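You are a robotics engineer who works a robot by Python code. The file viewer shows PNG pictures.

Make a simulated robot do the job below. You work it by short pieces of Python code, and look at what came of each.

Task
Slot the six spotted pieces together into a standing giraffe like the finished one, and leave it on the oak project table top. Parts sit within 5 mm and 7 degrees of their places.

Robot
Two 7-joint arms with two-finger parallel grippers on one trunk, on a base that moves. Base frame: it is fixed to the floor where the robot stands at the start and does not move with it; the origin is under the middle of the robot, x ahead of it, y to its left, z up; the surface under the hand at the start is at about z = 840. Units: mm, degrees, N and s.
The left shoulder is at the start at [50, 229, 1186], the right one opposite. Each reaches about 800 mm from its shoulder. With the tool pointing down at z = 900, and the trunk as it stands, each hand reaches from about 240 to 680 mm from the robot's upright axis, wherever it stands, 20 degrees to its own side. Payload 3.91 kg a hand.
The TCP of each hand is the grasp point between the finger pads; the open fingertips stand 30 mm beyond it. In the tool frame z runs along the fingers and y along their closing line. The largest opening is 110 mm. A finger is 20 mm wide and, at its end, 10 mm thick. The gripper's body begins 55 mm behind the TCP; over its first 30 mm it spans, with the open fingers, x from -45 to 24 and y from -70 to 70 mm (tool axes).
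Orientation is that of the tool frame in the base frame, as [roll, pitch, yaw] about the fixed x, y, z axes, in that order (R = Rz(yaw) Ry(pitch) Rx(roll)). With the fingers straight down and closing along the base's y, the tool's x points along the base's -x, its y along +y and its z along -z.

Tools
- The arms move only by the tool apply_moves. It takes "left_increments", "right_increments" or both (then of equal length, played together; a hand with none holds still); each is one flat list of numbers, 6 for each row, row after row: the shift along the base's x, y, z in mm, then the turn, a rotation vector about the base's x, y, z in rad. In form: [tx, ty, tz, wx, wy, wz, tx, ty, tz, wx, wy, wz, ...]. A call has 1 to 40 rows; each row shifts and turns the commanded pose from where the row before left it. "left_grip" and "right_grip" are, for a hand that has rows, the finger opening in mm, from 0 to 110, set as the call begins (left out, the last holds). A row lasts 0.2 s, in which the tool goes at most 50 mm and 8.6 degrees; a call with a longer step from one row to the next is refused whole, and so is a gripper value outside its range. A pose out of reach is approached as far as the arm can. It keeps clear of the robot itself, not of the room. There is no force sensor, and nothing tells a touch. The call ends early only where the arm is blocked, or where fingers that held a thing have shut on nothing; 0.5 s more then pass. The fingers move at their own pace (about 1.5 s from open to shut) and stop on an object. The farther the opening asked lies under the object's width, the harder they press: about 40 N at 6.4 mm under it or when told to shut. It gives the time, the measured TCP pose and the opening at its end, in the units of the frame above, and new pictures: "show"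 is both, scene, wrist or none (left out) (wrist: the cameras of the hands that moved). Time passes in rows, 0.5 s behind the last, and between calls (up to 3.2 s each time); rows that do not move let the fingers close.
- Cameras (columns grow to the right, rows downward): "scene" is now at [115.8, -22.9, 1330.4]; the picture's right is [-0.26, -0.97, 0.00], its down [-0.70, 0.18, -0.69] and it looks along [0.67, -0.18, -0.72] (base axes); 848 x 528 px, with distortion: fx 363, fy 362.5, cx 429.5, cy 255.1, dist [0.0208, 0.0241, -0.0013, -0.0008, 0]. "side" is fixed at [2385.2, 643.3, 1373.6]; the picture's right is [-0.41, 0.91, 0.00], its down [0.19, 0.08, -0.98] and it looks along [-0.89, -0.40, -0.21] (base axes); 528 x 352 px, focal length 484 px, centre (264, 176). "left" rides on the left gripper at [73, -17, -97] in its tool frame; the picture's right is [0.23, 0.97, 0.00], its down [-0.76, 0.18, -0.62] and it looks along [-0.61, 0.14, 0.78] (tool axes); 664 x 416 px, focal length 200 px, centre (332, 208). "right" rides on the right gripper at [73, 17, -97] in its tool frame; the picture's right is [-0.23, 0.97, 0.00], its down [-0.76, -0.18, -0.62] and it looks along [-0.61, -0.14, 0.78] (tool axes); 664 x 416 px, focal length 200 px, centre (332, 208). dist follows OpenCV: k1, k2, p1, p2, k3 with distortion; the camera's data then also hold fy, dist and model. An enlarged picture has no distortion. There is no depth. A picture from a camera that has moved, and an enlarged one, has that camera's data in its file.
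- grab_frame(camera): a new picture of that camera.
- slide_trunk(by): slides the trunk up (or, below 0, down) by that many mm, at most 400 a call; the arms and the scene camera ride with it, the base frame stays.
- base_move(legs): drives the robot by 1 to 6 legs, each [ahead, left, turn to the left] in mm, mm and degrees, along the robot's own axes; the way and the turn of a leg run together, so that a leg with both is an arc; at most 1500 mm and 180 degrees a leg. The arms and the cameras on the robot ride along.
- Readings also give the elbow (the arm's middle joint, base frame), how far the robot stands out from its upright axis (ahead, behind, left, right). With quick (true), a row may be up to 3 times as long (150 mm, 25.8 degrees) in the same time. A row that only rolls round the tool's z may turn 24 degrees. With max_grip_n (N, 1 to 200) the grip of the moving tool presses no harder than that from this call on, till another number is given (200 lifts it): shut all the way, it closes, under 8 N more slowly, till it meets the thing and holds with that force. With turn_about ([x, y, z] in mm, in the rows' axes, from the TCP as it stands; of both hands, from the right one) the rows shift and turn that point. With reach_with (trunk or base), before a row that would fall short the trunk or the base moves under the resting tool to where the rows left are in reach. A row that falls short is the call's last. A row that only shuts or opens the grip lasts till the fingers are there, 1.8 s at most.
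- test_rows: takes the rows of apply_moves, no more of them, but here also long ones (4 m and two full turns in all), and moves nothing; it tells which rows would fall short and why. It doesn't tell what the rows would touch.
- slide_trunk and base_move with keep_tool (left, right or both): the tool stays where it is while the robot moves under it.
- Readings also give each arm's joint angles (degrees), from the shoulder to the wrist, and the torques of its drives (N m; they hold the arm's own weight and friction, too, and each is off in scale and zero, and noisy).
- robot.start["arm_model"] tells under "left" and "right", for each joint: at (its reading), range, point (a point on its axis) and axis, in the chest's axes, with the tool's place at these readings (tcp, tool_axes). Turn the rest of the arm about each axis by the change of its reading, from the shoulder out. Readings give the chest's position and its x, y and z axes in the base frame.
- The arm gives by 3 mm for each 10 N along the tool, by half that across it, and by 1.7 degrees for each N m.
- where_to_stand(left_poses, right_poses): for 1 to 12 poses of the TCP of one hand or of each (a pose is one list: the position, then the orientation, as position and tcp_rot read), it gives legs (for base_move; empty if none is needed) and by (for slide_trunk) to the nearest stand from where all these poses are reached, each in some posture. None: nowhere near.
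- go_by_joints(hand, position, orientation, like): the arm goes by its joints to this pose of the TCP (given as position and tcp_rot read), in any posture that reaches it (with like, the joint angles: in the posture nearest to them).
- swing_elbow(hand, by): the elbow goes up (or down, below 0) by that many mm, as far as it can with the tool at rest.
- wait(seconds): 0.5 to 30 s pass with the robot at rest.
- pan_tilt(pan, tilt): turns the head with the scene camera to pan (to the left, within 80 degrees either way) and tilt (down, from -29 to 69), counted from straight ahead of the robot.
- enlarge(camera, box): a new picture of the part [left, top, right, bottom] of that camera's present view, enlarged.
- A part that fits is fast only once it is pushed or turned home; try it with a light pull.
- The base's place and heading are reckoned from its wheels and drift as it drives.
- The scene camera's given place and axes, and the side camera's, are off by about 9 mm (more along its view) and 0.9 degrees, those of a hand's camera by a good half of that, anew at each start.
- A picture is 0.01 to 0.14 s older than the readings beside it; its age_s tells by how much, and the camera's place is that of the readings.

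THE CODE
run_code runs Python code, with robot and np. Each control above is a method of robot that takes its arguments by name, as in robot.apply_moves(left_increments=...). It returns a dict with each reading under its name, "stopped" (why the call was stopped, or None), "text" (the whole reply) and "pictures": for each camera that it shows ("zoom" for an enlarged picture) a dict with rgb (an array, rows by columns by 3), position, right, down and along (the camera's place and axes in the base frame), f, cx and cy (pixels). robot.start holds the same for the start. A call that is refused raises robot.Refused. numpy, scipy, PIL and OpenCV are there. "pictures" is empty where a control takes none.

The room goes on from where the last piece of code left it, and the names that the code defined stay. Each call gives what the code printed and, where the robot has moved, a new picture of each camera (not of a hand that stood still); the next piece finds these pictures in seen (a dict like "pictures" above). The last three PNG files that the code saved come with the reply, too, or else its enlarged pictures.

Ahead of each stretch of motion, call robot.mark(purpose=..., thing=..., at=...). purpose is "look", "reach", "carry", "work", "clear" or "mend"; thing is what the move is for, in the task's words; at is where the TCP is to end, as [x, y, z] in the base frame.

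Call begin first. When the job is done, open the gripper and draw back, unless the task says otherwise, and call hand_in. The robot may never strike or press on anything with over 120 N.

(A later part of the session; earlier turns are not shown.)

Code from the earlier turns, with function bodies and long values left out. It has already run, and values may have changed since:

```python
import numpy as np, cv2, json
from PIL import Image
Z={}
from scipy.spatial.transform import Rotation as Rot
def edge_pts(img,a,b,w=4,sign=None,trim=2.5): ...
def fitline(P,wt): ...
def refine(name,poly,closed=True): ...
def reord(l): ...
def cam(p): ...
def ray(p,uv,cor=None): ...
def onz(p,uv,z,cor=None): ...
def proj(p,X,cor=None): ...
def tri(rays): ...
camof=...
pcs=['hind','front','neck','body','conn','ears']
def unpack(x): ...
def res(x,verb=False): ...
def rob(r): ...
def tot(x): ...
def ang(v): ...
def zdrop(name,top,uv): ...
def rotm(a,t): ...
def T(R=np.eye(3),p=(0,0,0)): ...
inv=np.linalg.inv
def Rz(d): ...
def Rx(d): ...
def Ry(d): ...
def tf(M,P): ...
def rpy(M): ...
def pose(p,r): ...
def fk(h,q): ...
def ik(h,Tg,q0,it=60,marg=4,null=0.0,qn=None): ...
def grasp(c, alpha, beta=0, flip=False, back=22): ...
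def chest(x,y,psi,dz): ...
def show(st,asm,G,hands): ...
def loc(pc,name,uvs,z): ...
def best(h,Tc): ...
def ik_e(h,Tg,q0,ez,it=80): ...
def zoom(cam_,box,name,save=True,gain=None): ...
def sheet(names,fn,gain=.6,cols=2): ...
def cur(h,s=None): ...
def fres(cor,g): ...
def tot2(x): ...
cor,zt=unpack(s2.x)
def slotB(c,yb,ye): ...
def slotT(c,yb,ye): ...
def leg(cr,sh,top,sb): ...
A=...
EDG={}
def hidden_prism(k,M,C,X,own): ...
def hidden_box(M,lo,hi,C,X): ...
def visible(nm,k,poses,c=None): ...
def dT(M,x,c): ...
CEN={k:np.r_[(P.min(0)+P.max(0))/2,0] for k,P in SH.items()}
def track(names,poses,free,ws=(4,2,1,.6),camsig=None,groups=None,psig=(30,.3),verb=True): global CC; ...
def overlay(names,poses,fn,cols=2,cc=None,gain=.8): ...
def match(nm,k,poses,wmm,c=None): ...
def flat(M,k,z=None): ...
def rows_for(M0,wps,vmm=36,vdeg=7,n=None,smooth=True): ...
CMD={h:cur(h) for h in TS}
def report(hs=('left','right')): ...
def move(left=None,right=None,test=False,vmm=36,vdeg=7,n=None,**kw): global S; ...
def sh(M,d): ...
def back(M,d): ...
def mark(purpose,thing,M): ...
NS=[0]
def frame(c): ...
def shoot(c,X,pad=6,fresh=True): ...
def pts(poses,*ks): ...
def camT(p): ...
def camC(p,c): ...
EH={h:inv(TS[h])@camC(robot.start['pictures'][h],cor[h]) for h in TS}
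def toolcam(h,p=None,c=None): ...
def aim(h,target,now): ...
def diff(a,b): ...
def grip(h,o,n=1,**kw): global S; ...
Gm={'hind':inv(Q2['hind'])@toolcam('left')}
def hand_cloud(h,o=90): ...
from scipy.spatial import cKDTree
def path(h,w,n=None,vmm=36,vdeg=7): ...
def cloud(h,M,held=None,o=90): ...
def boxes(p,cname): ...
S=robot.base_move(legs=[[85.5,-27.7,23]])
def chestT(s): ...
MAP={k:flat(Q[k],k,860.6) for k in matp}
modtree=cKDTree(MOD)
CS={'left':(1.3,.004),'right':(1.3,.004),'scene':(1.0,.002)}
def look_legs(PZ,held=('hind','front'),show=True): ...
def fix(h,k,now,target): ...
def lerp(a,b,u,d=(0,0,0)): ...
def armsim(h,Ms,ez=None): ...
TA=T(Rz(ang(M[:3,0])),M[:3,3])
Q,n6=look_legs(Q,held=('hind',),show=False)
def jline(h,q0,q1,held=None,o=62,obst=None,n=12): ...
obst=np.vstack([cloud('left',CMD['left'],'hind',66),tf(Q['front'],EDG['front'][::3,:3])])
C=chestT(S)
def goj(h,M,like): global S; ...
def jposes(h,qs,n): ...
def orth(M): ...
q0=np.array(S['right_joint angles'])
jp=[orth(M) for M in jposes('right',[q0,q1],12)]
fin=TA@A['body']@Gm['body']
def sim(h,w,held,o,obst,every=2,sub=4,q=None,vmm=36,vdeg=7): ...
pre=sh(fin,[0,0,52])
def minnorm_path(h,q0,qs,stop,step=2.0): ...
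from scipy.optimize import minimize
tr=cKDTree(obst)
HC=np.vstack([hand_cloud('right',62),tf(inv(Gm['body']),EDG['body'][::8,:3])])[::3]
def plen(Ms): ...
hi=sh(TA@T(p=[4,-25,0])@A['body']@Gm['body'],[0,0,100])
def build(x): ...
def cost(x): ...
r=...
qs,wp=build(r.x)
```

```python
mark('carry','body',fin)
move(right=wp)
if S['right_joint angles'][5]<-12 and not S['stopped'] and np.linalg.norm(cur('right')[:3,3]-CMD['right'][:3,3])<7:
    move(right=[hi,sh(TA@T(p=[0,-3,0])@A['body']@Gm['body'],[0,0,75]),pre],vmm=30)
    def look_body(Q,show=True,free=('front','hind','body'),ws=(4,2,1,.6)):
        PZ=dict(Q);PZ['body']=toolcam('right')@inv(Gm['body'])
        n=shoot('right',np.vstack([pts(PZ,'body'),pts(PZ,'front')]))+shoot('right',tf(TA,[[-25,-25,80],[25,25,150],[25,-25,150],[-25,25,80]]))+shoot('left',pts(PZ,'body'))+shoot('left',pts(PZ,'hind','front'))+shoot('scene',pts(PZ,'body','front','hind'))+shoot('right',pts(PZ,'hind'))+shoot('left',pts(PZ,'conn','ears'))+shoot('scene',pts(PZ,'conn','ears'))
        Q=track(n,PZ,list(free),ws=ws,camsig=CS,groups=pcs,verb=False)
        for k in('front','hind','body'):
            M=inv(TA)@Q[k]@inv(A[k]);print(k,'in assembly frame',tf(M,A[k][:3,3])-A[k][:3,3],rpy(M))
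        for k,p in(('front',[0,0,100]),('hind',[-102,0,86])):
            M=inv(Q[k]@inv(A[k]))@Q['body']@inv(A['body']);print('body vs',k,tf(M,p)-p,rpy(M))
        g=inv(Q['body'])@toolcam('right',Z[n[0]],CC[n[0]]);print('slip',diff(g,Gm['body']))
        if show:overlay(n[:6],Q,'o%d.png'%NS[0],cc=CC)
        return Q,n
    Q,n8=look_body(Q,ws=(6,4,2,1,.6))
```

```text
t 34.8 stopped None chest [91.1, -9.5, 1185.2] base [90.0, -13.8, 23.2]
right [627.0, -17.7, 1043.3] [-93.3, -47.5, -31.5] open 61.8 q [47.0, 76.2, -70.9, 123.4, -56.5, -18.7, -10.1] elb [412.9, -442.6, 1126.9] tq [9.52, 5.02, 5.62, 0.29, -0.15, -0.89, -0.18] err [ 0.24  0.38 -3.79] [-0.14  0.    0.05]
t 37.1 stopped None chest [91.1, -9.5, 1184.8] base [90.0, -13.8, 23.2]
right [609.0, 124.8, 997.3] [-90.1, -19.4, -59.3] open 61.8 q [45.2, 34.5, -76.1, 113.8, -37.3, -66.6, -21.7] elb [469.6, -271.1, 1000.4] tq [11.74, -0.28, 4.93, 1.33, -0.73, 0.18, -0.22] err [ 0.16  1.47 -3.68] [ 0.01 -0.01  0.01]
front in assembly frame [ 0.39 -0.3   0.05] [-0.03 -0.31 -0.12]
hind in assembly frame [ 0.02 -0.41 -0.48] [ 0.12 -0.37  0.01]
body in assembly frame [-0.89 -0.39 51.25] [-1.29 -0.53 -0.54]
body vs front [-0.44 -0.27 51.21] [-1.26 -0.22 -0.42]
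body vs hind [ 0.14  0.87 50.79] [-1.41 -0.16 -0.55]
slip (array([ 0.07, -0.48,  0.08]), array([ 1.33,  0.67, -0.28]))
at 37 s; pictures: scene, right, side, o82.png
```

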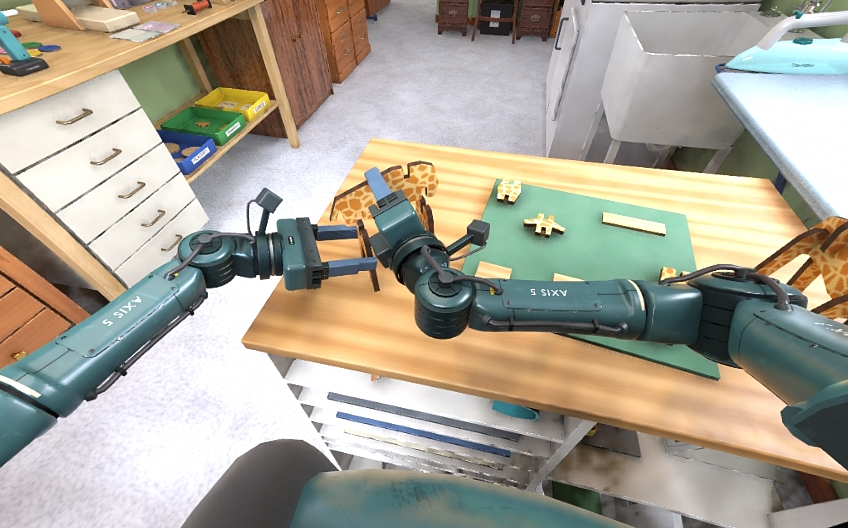

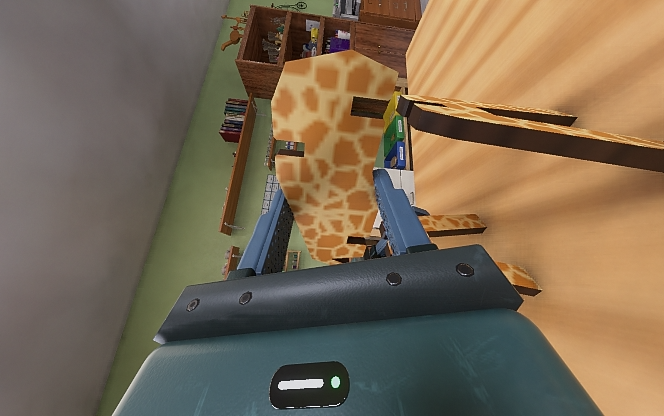

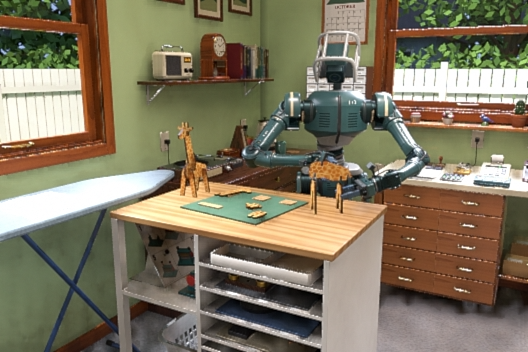

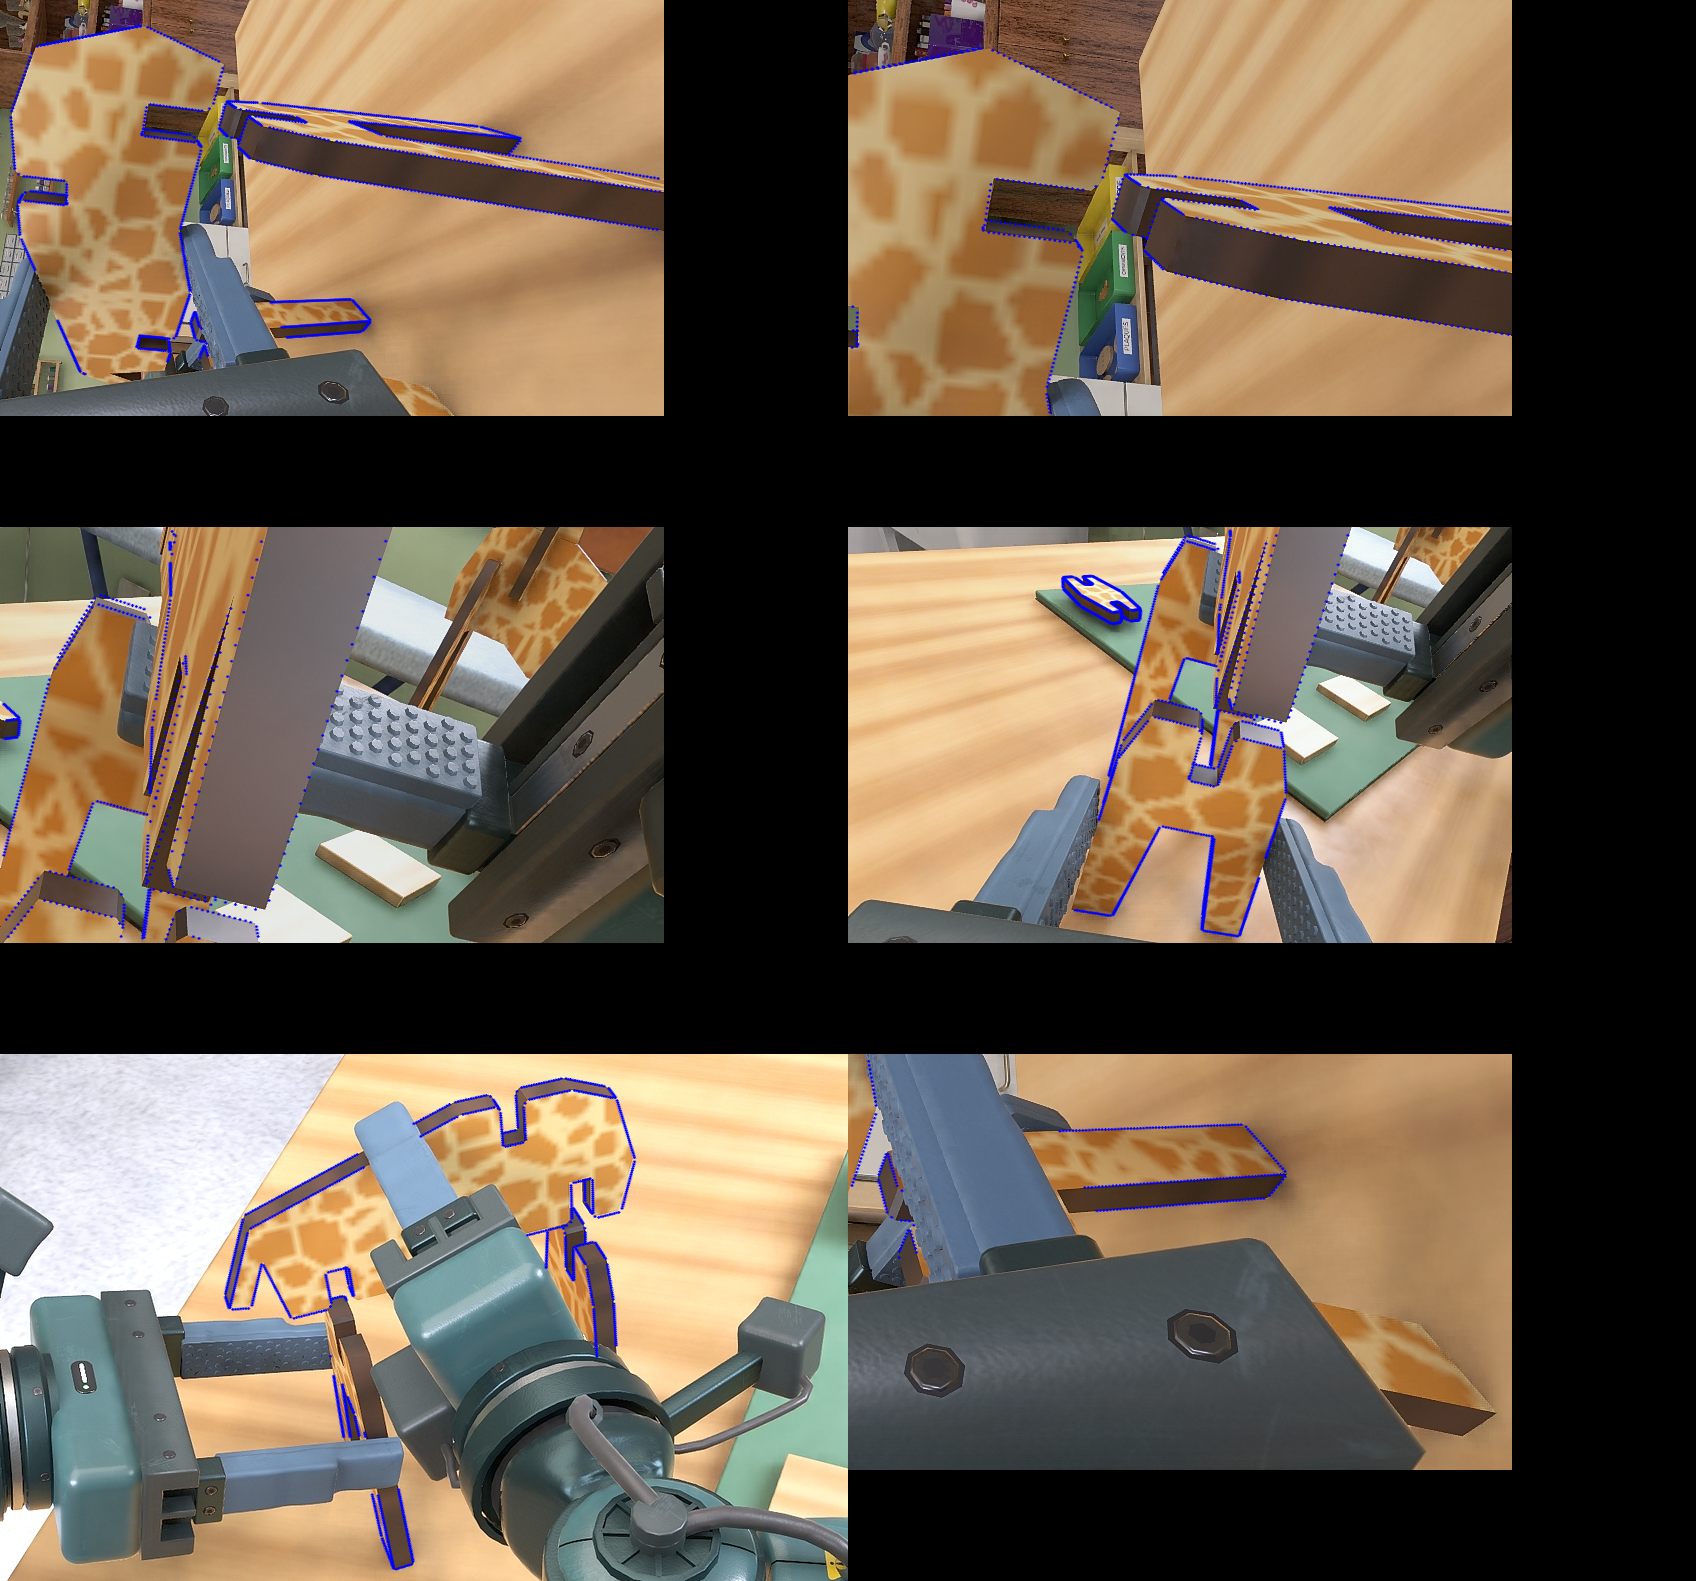

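```python
Q3=track(n8,Q,['front','hind','body'],ws=(2,1.5,1,1,.6,.4),camsig=CS,groups=pcs,verb=True)
def rel(Q,a,b,p):
    M=inv(Q[b]@inv(A[b]))@Q[a]@inv(A[a]);return (tf(M,p)-p).round(2),rpy(M).round(2)
print(rel(Q3,'body','front',[0,0,100]),rel(Q3,'body','hind',[-102,0,86]))
def big(nm,Q,fn,s=2,cc=None):
    c=(cc or CC).get(nm,cor[camof[nm]]);im=cv2.resize((255*(Z[nm]['rgb']/255.)**.8).astype(np.uint8),None,fx=s,fy=s,interpolation=cv2.INTER_CUBIC)
    for k in Q:
        _,idx=visible(nm,k,Q,c)
        if len(idx):
            for u in (proj(Z[nm],tf(Q[k],EDG[k][idx,:3]),c)+.5)*s-.5:cv2.circle(im,(int(round(u[0]*16)),int(round(u[1]*16))),18,(0,0,255),-1,cv2.LINE_AA,4)
    Image.fromarray(im).save(fn)
big(n8[2],Q3,'b1.png');big(n8[3],Q3,'b2.png')
```

```text
right75 hind 239 / 254 med 0.08 in 0.98
   right75 front 568 / 640 med 0.05 in 0.95
   right75 body 412 / 437 med 0.07 in 0.93
   right76 front 376 / 410 med 0.03 in 0.96
   right76 body 136 / 153 med 0.04 in 0.99
   left77 hind 32 / 79 med 0.03 in 0.91
   left77 front 31 / 115 med 0.09 in 0.87
   left77 body 159 / 282 med 0.14 in 0.67
   left77 conn 22 / 51 med 0.07 in 0.86
   left78 hind 114 / 391 med 0.09 in 0.80
   left78 front 57 / 163 med 0.42 in 0.72
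   left78 body 132 / 239 med 0.13 in 0.76
   left78 conn 254 / 327 med 0.28 in 0.93
   scene79 hind 270 / 279 med 0.06 in 0.96
   scene79 front 194 / 199 med 0.05 in 0.98
   scene79 body 582 / 625 med 0.05 in 1.00
   right80 hind 240 / 254 med 0.03 in 0.99
   right80 body 26 / 28 med 0.08 in 0.92
   left81 front 15 / 94 med 0.26 in 0.47
   left81 body 58 / 126 med 0.15 in 0.69
   left81 conn 234 / 390 med 0.08 in 0.98
   scene82 conn 213 / 298 med 0.09 in 0.95
   scene82 ears 305 / 335 med 0.11 in 0.96
   ['front'] [-0.39 -0.02 -0.45] [-0.16  0.47  0.16] sd [0.43 0.25 0.33] [0.16 0.18 0.13]
   ['hind'] [-0.08  0.15 -0.23] [0.09 0.1  0.06] sd [0.48 0.26 0.42] [0.13 0.15 0.13]
   ['body'] [ 0.62  0.59 -0.45] [ 0.72 -0.52  0.79] sd [0.43 0.27 0.39] [0.1  0.15 0.09]
   ('left', 37.1) [ 1.02 -0.87  1.07] [-0.31  0.21  0.14] sd [0.58 0.41 0.54] [0.07 0.09 0.09]
   ('right', 37.1) [-1.19 -2.17  0.56] [-0.18  0.24  0.06] sd [0.46 0.44 0.31] [0.11 0.11 0.1 ]
   ('scene', 37.1) [-0.7  -0.69  0.66] [ 0.11 -0.    0.05] sd [0.72 0.66 0.52] [0.05 0.05 0.05]
(array([-0.65,  1.12, 50.84]), array([0.04, 0.04, 0.2 ])) (array([-0.21,  1.4 , 50.83]), array([-0.56,  0.07,  0.17]))
at 37 s; pictures: b1.png, b2.png
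```

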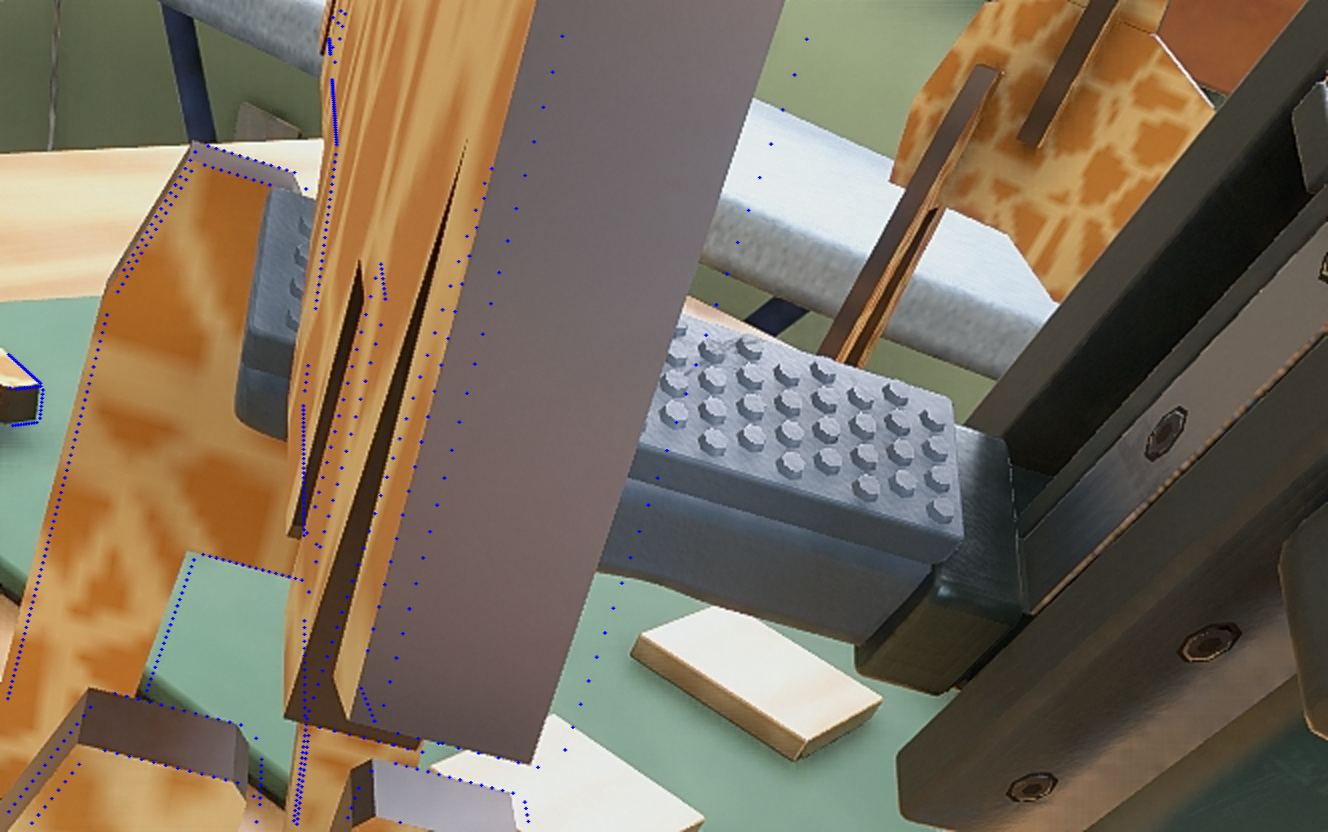

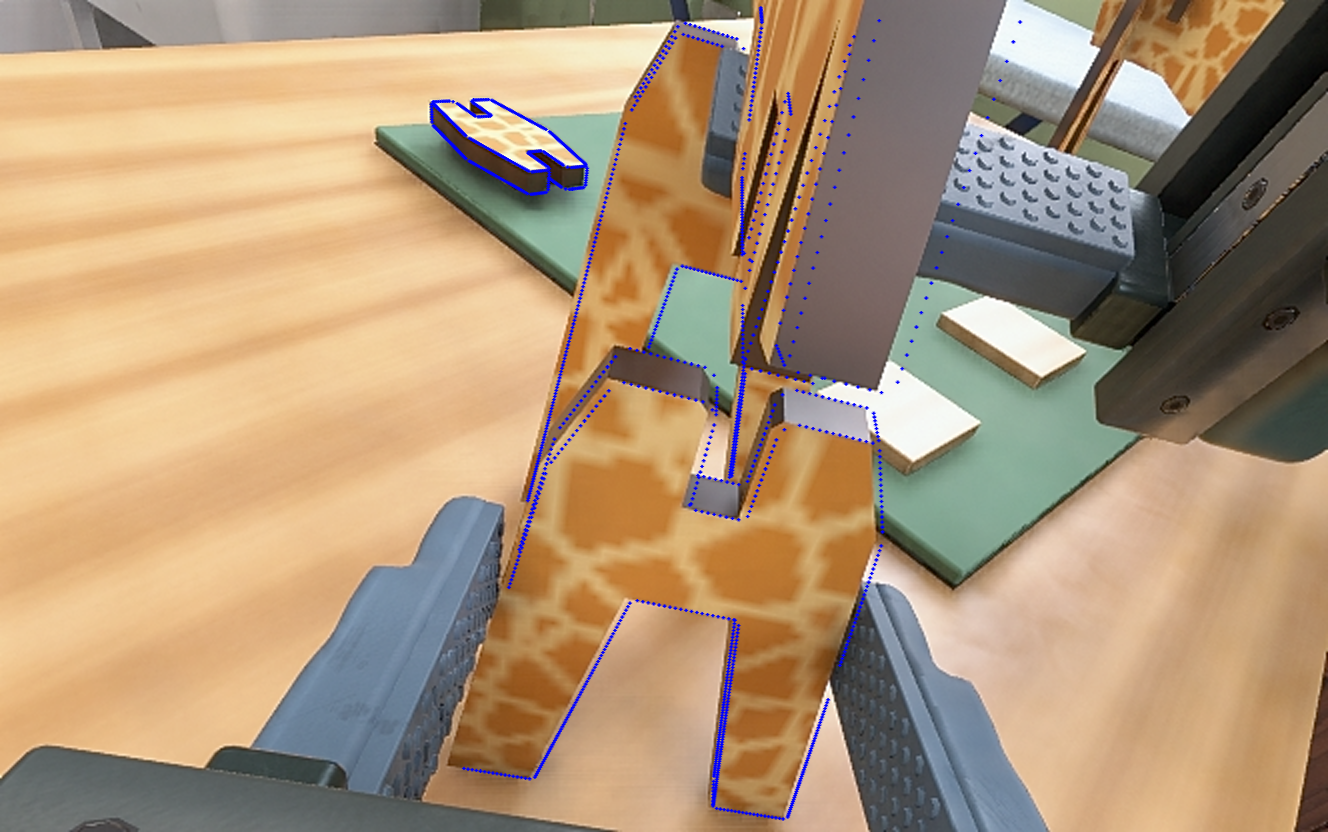

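```python
def c_from(p,Ttrue):
    D=inv(camT(p))@Ttrue;return np.r_[D[:3,3],Rot.from_matrix(D[:3,:3]).as_rotvec()]
def track(names,poses,free,ws=(4,2,1,.6),camsig=None,groups=None,psig=(30,.3),verb=True,caminit=None):
    poses=dict(poses);free=[[f] if isinstance(f,str) else f for f in free];p0=dict(poses)
    key={n:(camof[n],Z[n].get('t',0)) for n in names};shots=sorted(set(key.values()));cs=[s_ for s_ in shots if camsig and s_[0] in camsig]
    x=np.zeros(6*(len(free)+len(cs)));cen=[np.mean([tf(p0[k],CEN[k]) for k in g],0) for g in free]
    for n in names:
        if caminit and key[n] in cs and key[n][0] in caminit:
            i=6*(len(free)+cs.index(key[n]));x[i:i+6]=c_from(Z[n],caminit[key[n][0]])-cor[key[n][0]]
    pl=psig if isinstance(psig,list) else [psig]*len(free)
    sg=np.concatenate([np.repeat(p_,3) for p_ in pl]+[np.repeat(camsig[s_[0]],3) for s_ in cs])
    def state(x):
        ps=dict(p0)
        for i,g in enumerate(free):
            for k in g:ps[k]=dT(p0[k],x[6*i:6*i+6],cen[i])
        cc={s_:cor[s_[0]]+(x[6*(len(free)+cs.index(s_)):][:6] if s_ in cs else 0) for s_ in shots}
        return ps,{n:cc[key[n]] for n in names}
    use=groups or [k for g in free for k in g]
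    for w in ws:
        for rep in range(2):
            ps,cc=state(x);Ms=[m for n in names for k in use for m in [match(n,k,ps,w,cc[n])] if m and len(m['P'])>3]
            def raw(x):
                ps,cc=state(x);return [((proj(Z[m['nm']],tf(ps[m['k']],m['P']),cc[m['nm']])-m['uv'])*m['n']).sum(1)*m['mm'] for m in Ms]
            wt=np.concatenate([m['wt']/(.08**2+(.5*m['mm'])**2)/12 for m in Ms]);sc=np.concatenate([np.maximum(w/4,.7*m['mm']) for m in Ms])
            for it in range(4):
                r=np.concatenate(raw(x));J=np.array([(np.concatenate(raw(x+np.eye(len(x))[i]*1e-4))-r)/1e-4 for i in range(len(x))]).T if it==0 else J
                ww=wt/(1+(r/sc)**2)**(1 if it<3 else 2);Hh=J.T@(J*ww[:,None])+np.diag(1/sg**2);x=x-np.linalg.solve(Hh,J.T@(ww*r)+x/sg**2)
    ps,cc=state(x);sd=np.sqrt(np.diag(inv(Hh)))
    bad=[]
    for m,r in zip(Ms,raw(x)):
        fr=np.sum(np.abs(r)<np.maximum(.25,m['mm']))/m['tot']
        if verb:print('  ',m['nm'],m['k'],len(r),'/',m['tot'],'med %.2f'%np.median(np.abs(r)),'in %.2f'%fr)
        elif m['tot']>100 and (fr<.5 or np.median(np.abs(r))>max(.12,.5*np.median(m['mm']))):bad.append((m['nm'],m['k'],round(float(fr),2),round(float(np.median(np.abs(r))),2)))
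    if bad:print('weak fits',bad)
    if verb:
        for i,g in enumerate(free+cs):print('  ',g,x[6*i:6*i+3],np.degrees(x[6*i+3:6*i+6]),'sd',sd[6*i:6*i+3],np.degrees(sd[6*i+3:6*i+6]))
    global CC;CC=cc
    return ps
n6s=[n for n in n6 if camof[n]=='scene'];n6l=[n for n in n6 if camof[n]=='left']
PZ=dict(MAP);PZ['front']=TA@A['front'];PZ['hind']=TA@A['hind']
Q6=track(n6s+n6l,PZ,['front','hind'],camsig=CS,groups=pcs,verb=False,caminit={'left':PZ['hind']@Gm['hind']@EH['left']})
CT={'scene':camC(Z[n6s[0]],CC[n6s[0]]),'left':camC(Z[n6l[0]],CC[n6l[0]])}
PZ=dict(Q6);PZ['body']=toolcam('right')@inv(Gm['body'])
Q3=track(n8,PZ,['front','hind','body'],ws=(4,3,2,1.5,1,.6,.4),camsig=CS,groups=pcs,verb=True,caminit=CT,psig=[(.2,.002),(.2,.002),(3,.02)])
print(rel(Q3,'body','front',[0,0,100]),rel(Q3,'body','hind',[-102,0,86]),rel(Q3,'hind','front',[-102,0,100]))
print('slip',diff(inv(Q3['body'])@toolcam('right',Z[n8[0]],CC[n8[0]]),Gm['body']))
big(n8[2],Q3,'b3.png')
```

```text
weak fits [('scene71', 'body', 0.67, 0.2), ('scene71', 'ears', 0.84, 0.25), ('left72', 'body', 0.89, 0.21)]
   right75 hind 253 / 268 med 0.08 in 0.92
   right75 front 575 / 642 med 0.04 in 0.85
   right75 body 455 / 480 med 0.06 in 0.90
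   right76 front 372 / 410 med 0.02 in 0.87
   right76 body 136 / 153 med 0.03 in 0.88
   left77 hind 72 / 80 med 0.03 in 0.86
   left77 front 104 / 107 med 0.20 in 0.59
   left77 body 258 / 272 med 0.03 in 0.89
   left77 conn 46 / 47 med 0.11 in 0.98
   left78 hind 367 / 400 med 0.04 in 0.89
   left78 front 146 / 155 med 0.09 in 0.70
   left78 body 218 / 228 med 0.04 in 0.91
   left78 conn 279 / 327 med 0.21 in 0.80
   scene79 hind 234 / 239 med 0.09 in 0.94
   scene79 front 221 / 230 med 0.06 in 0.90
   scene79 body 581 / 626 med 0.06 in 0.92
   right80 hind 254 / 268 med 0.04 in 0.94
   right80 body 20 / 21 med 0.08 in 0.90
   left81 front 89 / 89 med 0.10 in 0.83
   left81 body 119 / 127 med 0.02 in 0.91
   left81 conn 349 / 390 med 0.05 in 0.87
   scene82 conn 209 / 298 med 0.07 in 0.68
   scene82 ears 301 / 335 med 0.05 in 0.88
   ['front'] [-0.13  0.12 -0.12] [-0.06 -0.07 -0.01] sd [0.12 0.12 0.12] [0.07 0.07 0.08]
   ['hind'] [-0.29  0.12 -0.2 ] [ 0.07  0.02 -0.04] sd [0.15 0.13 0.15] [0.08 0.07 0.08]
   ['body'] [ 3.64 -0.29  0.75] [-0.21  0.33  0.06] sd [0.17 0.15 0.14] [0.07 0.11 0.05]
   ('left', 37.1) [ 1.02 -2.16  1.42] [-0.48  0.27  0.17] sd [0.22 0.2  0.24] [0.03 0.05 0.05]
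   ('right', 37.1) [-0.97 -3.59  0.77] [-0.08  0.15  0.22] sd [0.23 0.24 0.19] [0.07 0.08 0.06]
   ('scene', 37.1) [ 0.56 -2.1   1.52] [ 0.06 -0.09  0.21] sd [0.49 0.49 0.3 ] [0.04 0.04 0.03]
(array([-0.71,  1.55, 50.84]), array([-0.24, -0.05,  0.2 ])) (array([-0.17,  1.5 , 50.75]), array([-0.36,  0.09,  0.13])) (array([-0.43, -0.28, -0.  ]), array([ 0.12, -0.14,  0.07]))
slip (array([-0.03, -0.  ,  0.25]), array([ 0.13, -0.01, -0.1 ]))
at 37 s; pictures: b3.png
```

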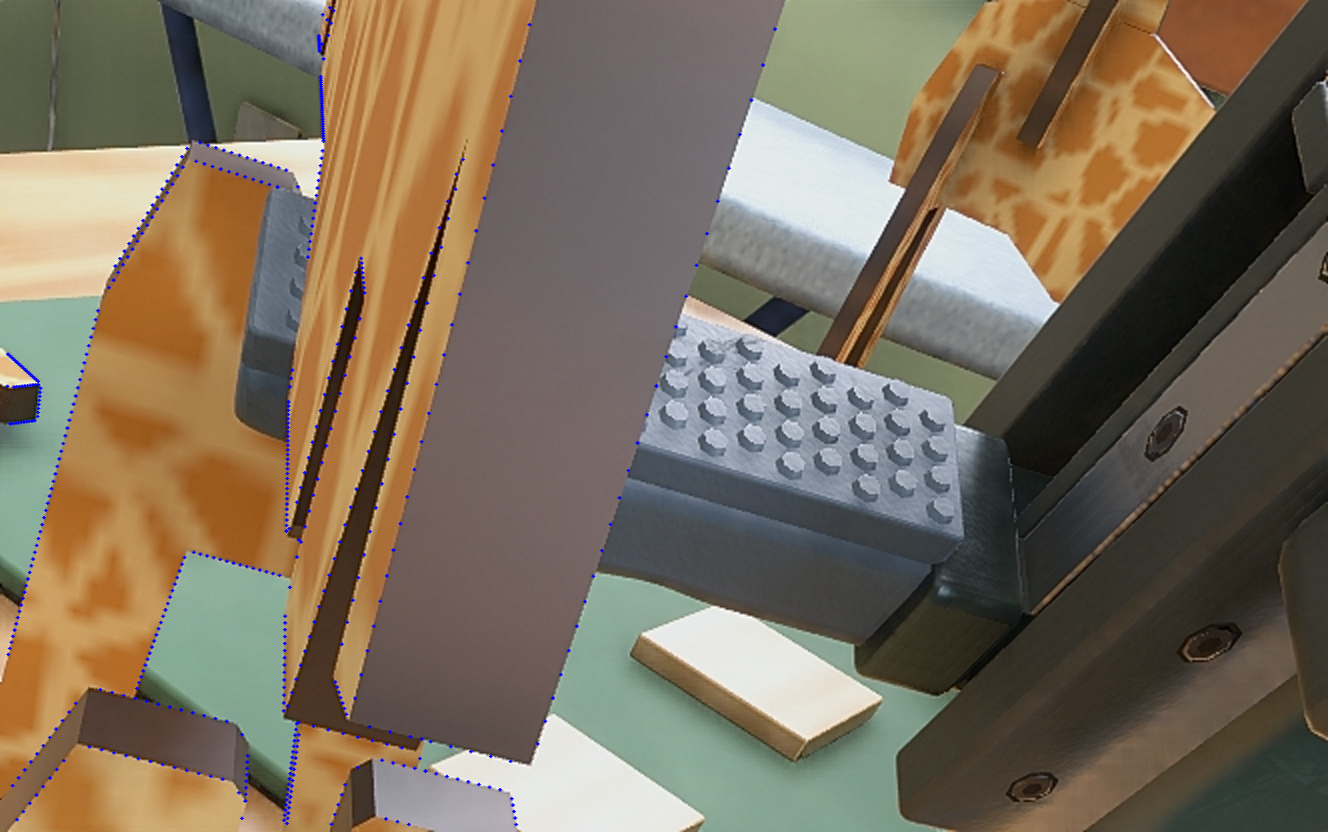

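```python
Q=Q3
def asm_from(Q):
    a=Q['front']@inv(A['front']);b=Q['hind']@inv(A['hind']);pf=tf(a,[0,0,100]);ph=tf(b,[-102,0,100]);R=Rz(ang(pf-ph));return T(R,(pf+ph)/2-R@[-51,0,100])
TA=asm_from(Q)
CT={c:camC(Z[n],CC[n]) for n in n8 for c in[camof[n]]};CMDT={h:CMD[h].copy() for h in CMD}
def predict(h):
    t=CT[h]@inv(EH[h]);return T(CMD[h][:3,:3]@CMDT[h][:3,:3].T@t[:3,:3],t[:3,3]+CMD[h][:3,3]-CMDT[h][:3,3])
def remember(n):
    for nm in n:
        c=camof[nm];CT[c]=camC(Z[nm],CC[nm])
        if c in CMD:CMDT[c]=CMD[c].copy()
def look_body(Q,show=True,ws=(3,2,1.5,1,.6,.4),sig=(.3,.003),dz=0):
    PZ=dict(Q);tr_=sh(predict('right'),[0,0,dz]);PZ['body']=tr_@inv(Gm['body'])
    n=shoot('right',np.vstack([pts(PZ,'body'),pts(PZ,'front')]))+shoot('right',tf(TA,[[-25,-25,80],[25,25,150],[25,-25,150],[-25,25,80]]))+shoot('left',pts(PZ,'body'))+shoot('left',pts(PZ,'hind','front'))+shoot('scene',pts(PZ,'body','front','hind'))+shoot('right',pts(PZ,'hind'))+shoot('left',pts(PZ,'conn','ears'))+shoot('scene',pts(PZ,'conn','ears'))
    Q=track(n,PZ,['front','hind','body'],ws=ws,camsig=CS,groups=pcs,verb=False,caminit=dict(CT,right=tr_@EH['right']),psig=[sig,sig,(3,.02)])
    for k in('front','hind','body'):
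        M=inv(TA)@Q[k]@inv(A[k]);print(k,'in assembly frame',tf(M,A[k][:3,3])-A[k][:3,3],rpy(M))
    print('body vs front',rel(Q,'body','front',[0,0,100]),'hind',rel(Q,'body','hind',[-102,0,86]))
    print('slip',diff(inv(Q['body'])@toolcam('right',Z[n[0]],CC[n[0]]),Gm['body']))
    remember(n)
    if show:overlay(n[:6],Q,'o%d.png'%NS[0],cc=CC)
    return Q,n
CS={'left':(2,.005),'right':(2,.005),'scene':(1.5,.003)}
mark('work','body',TA@A['body']@Gm['body'])
move(right=fix('right','body',Q['body'],sh(TA@A['body'],[0,0,42])),n=4)
Q,n8=look_body(Q)
```

```text
t 38.1 stopped None chest [91.1, -9.5, 1184.8] base [90.0, -13.8, 23.2]
right [607.5, 122.1, 989.1] [-90.1, -19.5, -59.3] open 61.8 q [44.1, 34.8, -76.5, 113.4, -38.8, -66.3, -20.7] elb [465.5, -275.6, 998.0] tq [11.65, -0.08, 5.14, 1.53, -0.81, 0.14, -0.15] err [-0.16 -0.04 -2.97] [-0.24  0.2   0.05]
front in assembly frame [ 0.09 -0.25 -0.08] [-0.1   0.   -0.15]
hind in assembly frame [-0.15 -0.18 -0.03] [-0.01 -0.11 -0.07]
body in assembly frame [ 0.12 -1.16 41.48] [-0.41 -0.06  0.18]
body vs front (array([ 0.03, -1.18, 41.56]), array([-0.32, -0.06,  0.33])) hind (array([ 0.53, -1.46, 41.41]), array([-0.4 ,  0.05,  0.25]))
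slip (array([-0.04, -0.02,  0.25]), array([ 0.11, -0.02, -0.09]))
at 38 s; pictures: scene, right, side, o90.png
```

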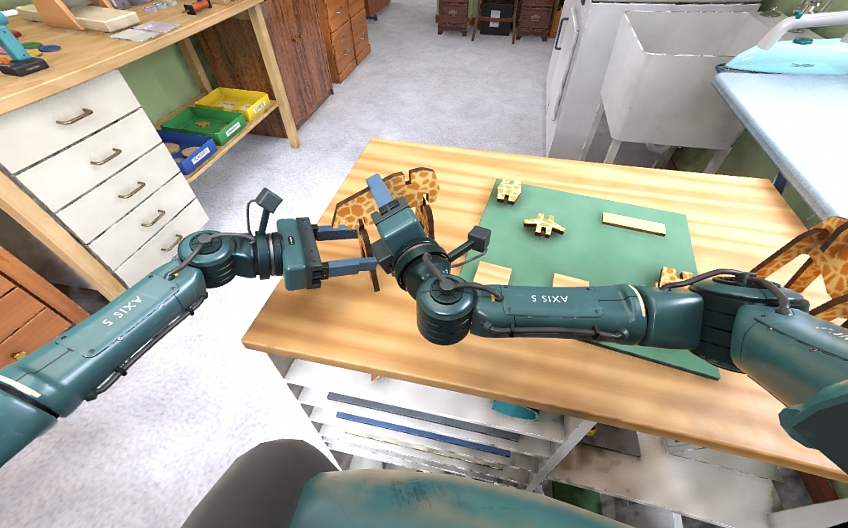

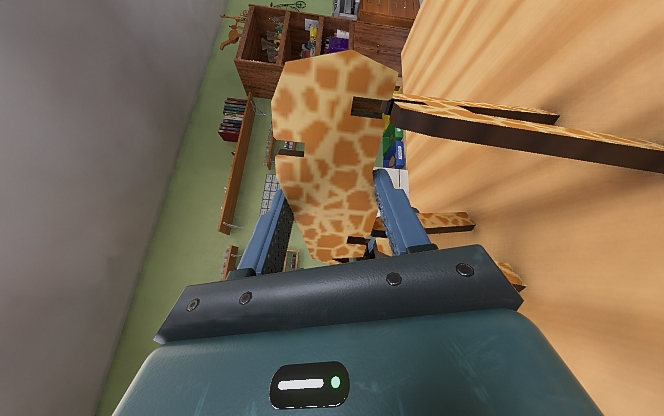

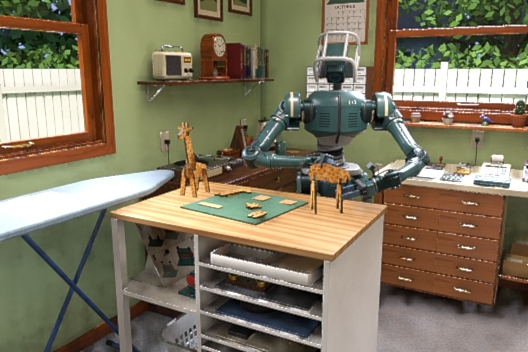

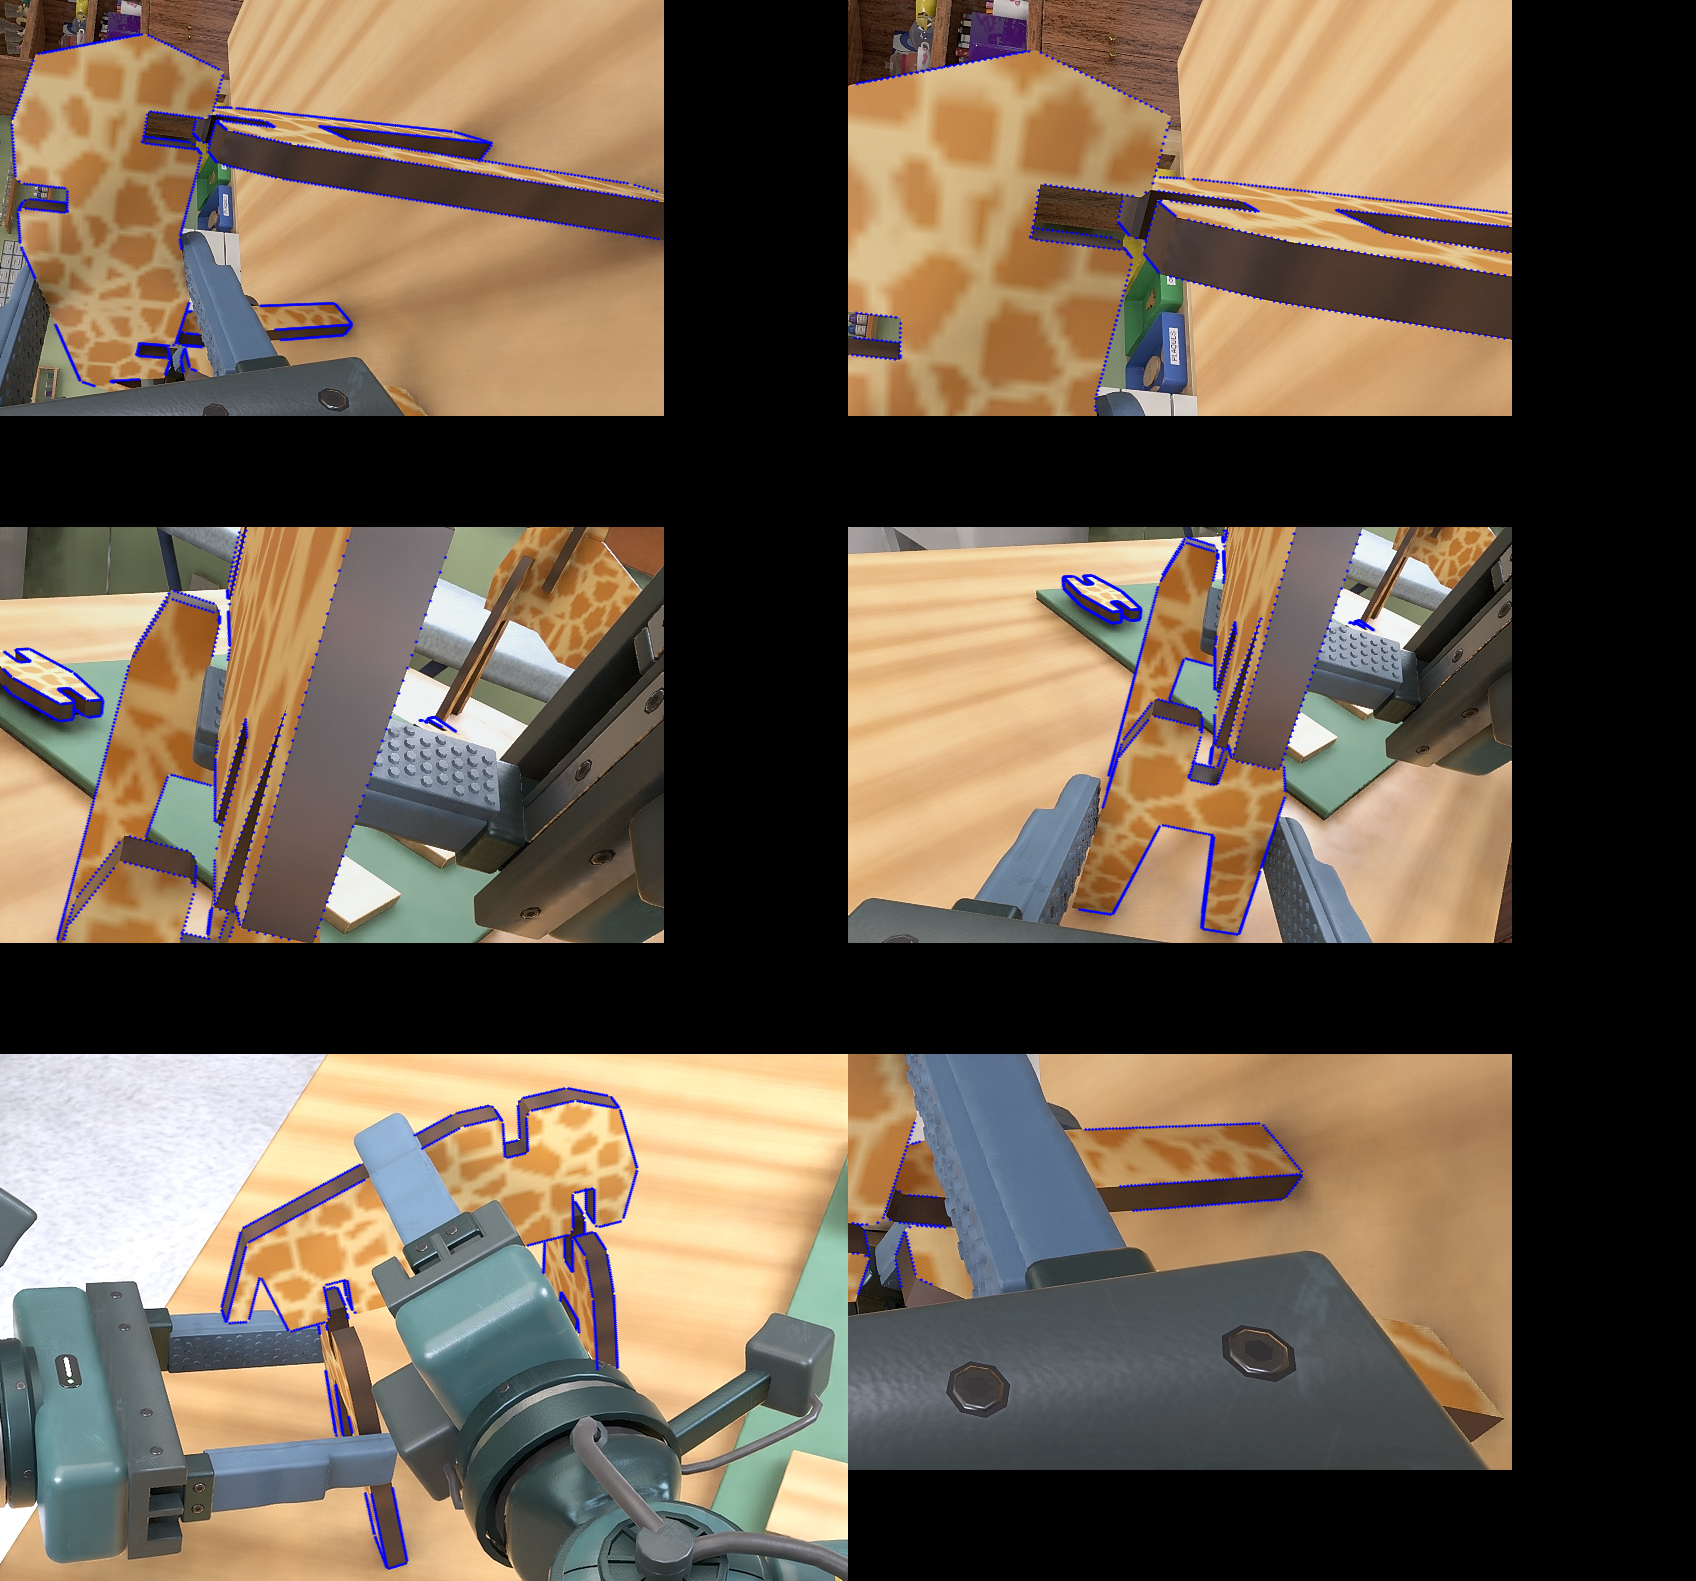

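```python
def nudge(h,d,rot=(0,0,0),about=None,**kw):
    Ra=TA[:3,:3];R=Rot.from_rotvec(Ra@np.radians(rot)).as_matrix();c=CMD[h][:3,3] if about is None else tf(TA,about)
    move(**{h:T(R,c-R@c+Ra@np.array(d,float))@CMD[h]},**kw)
nudge('right',[-.15,.75,-18],rot=[.2,0,-.15],about=[-51,0,140],n=7)
Q,n8=look_body(Q,sig=(.6,.008))
```

```text
t 39.9 stopped None chest [91.2, -9.5, 1184.8] base [90.0, -13.8, 23.2]
right [608.5, 122.7, 972.7] [-89.4, -19.2, -59.6] open 61.8 q [42.3, 34.3, -77.0, 110.7, -42.6, -64.9, -17.5] elb [461.4, -273.2, 990.9] tq [11.21, 0.71, 4.8, 1.34, -0.84, 0.14, -0.13] err [ 0.3   0.   -1.29] [ 0.25 -0.04  0.14]
front in assembly frame [ 0.01 -0.4  -0.04] [-0.01  0.01 -0.1 ]
hind in assembly frame [-0.25 -0.62 -0.09] [-0.   -0.12 -0.05]
body in assembly frame [ 0.77 -0.46 24.46] [0.33 0.22 0.21]
body vs front (array([ 0.73, -0.06, 24.51]), array([0.34, 0.22, 0.31])) hind (array([ 1.19, -0.12, 24.95]), array([0.33, 0.35, 0.26]))
slip (array([-0.08, -0.01,  0.26]), array([ 0.07, -0.1 , -0.09]))
at 40 s; pictures: scene, right, side, o98.png
```

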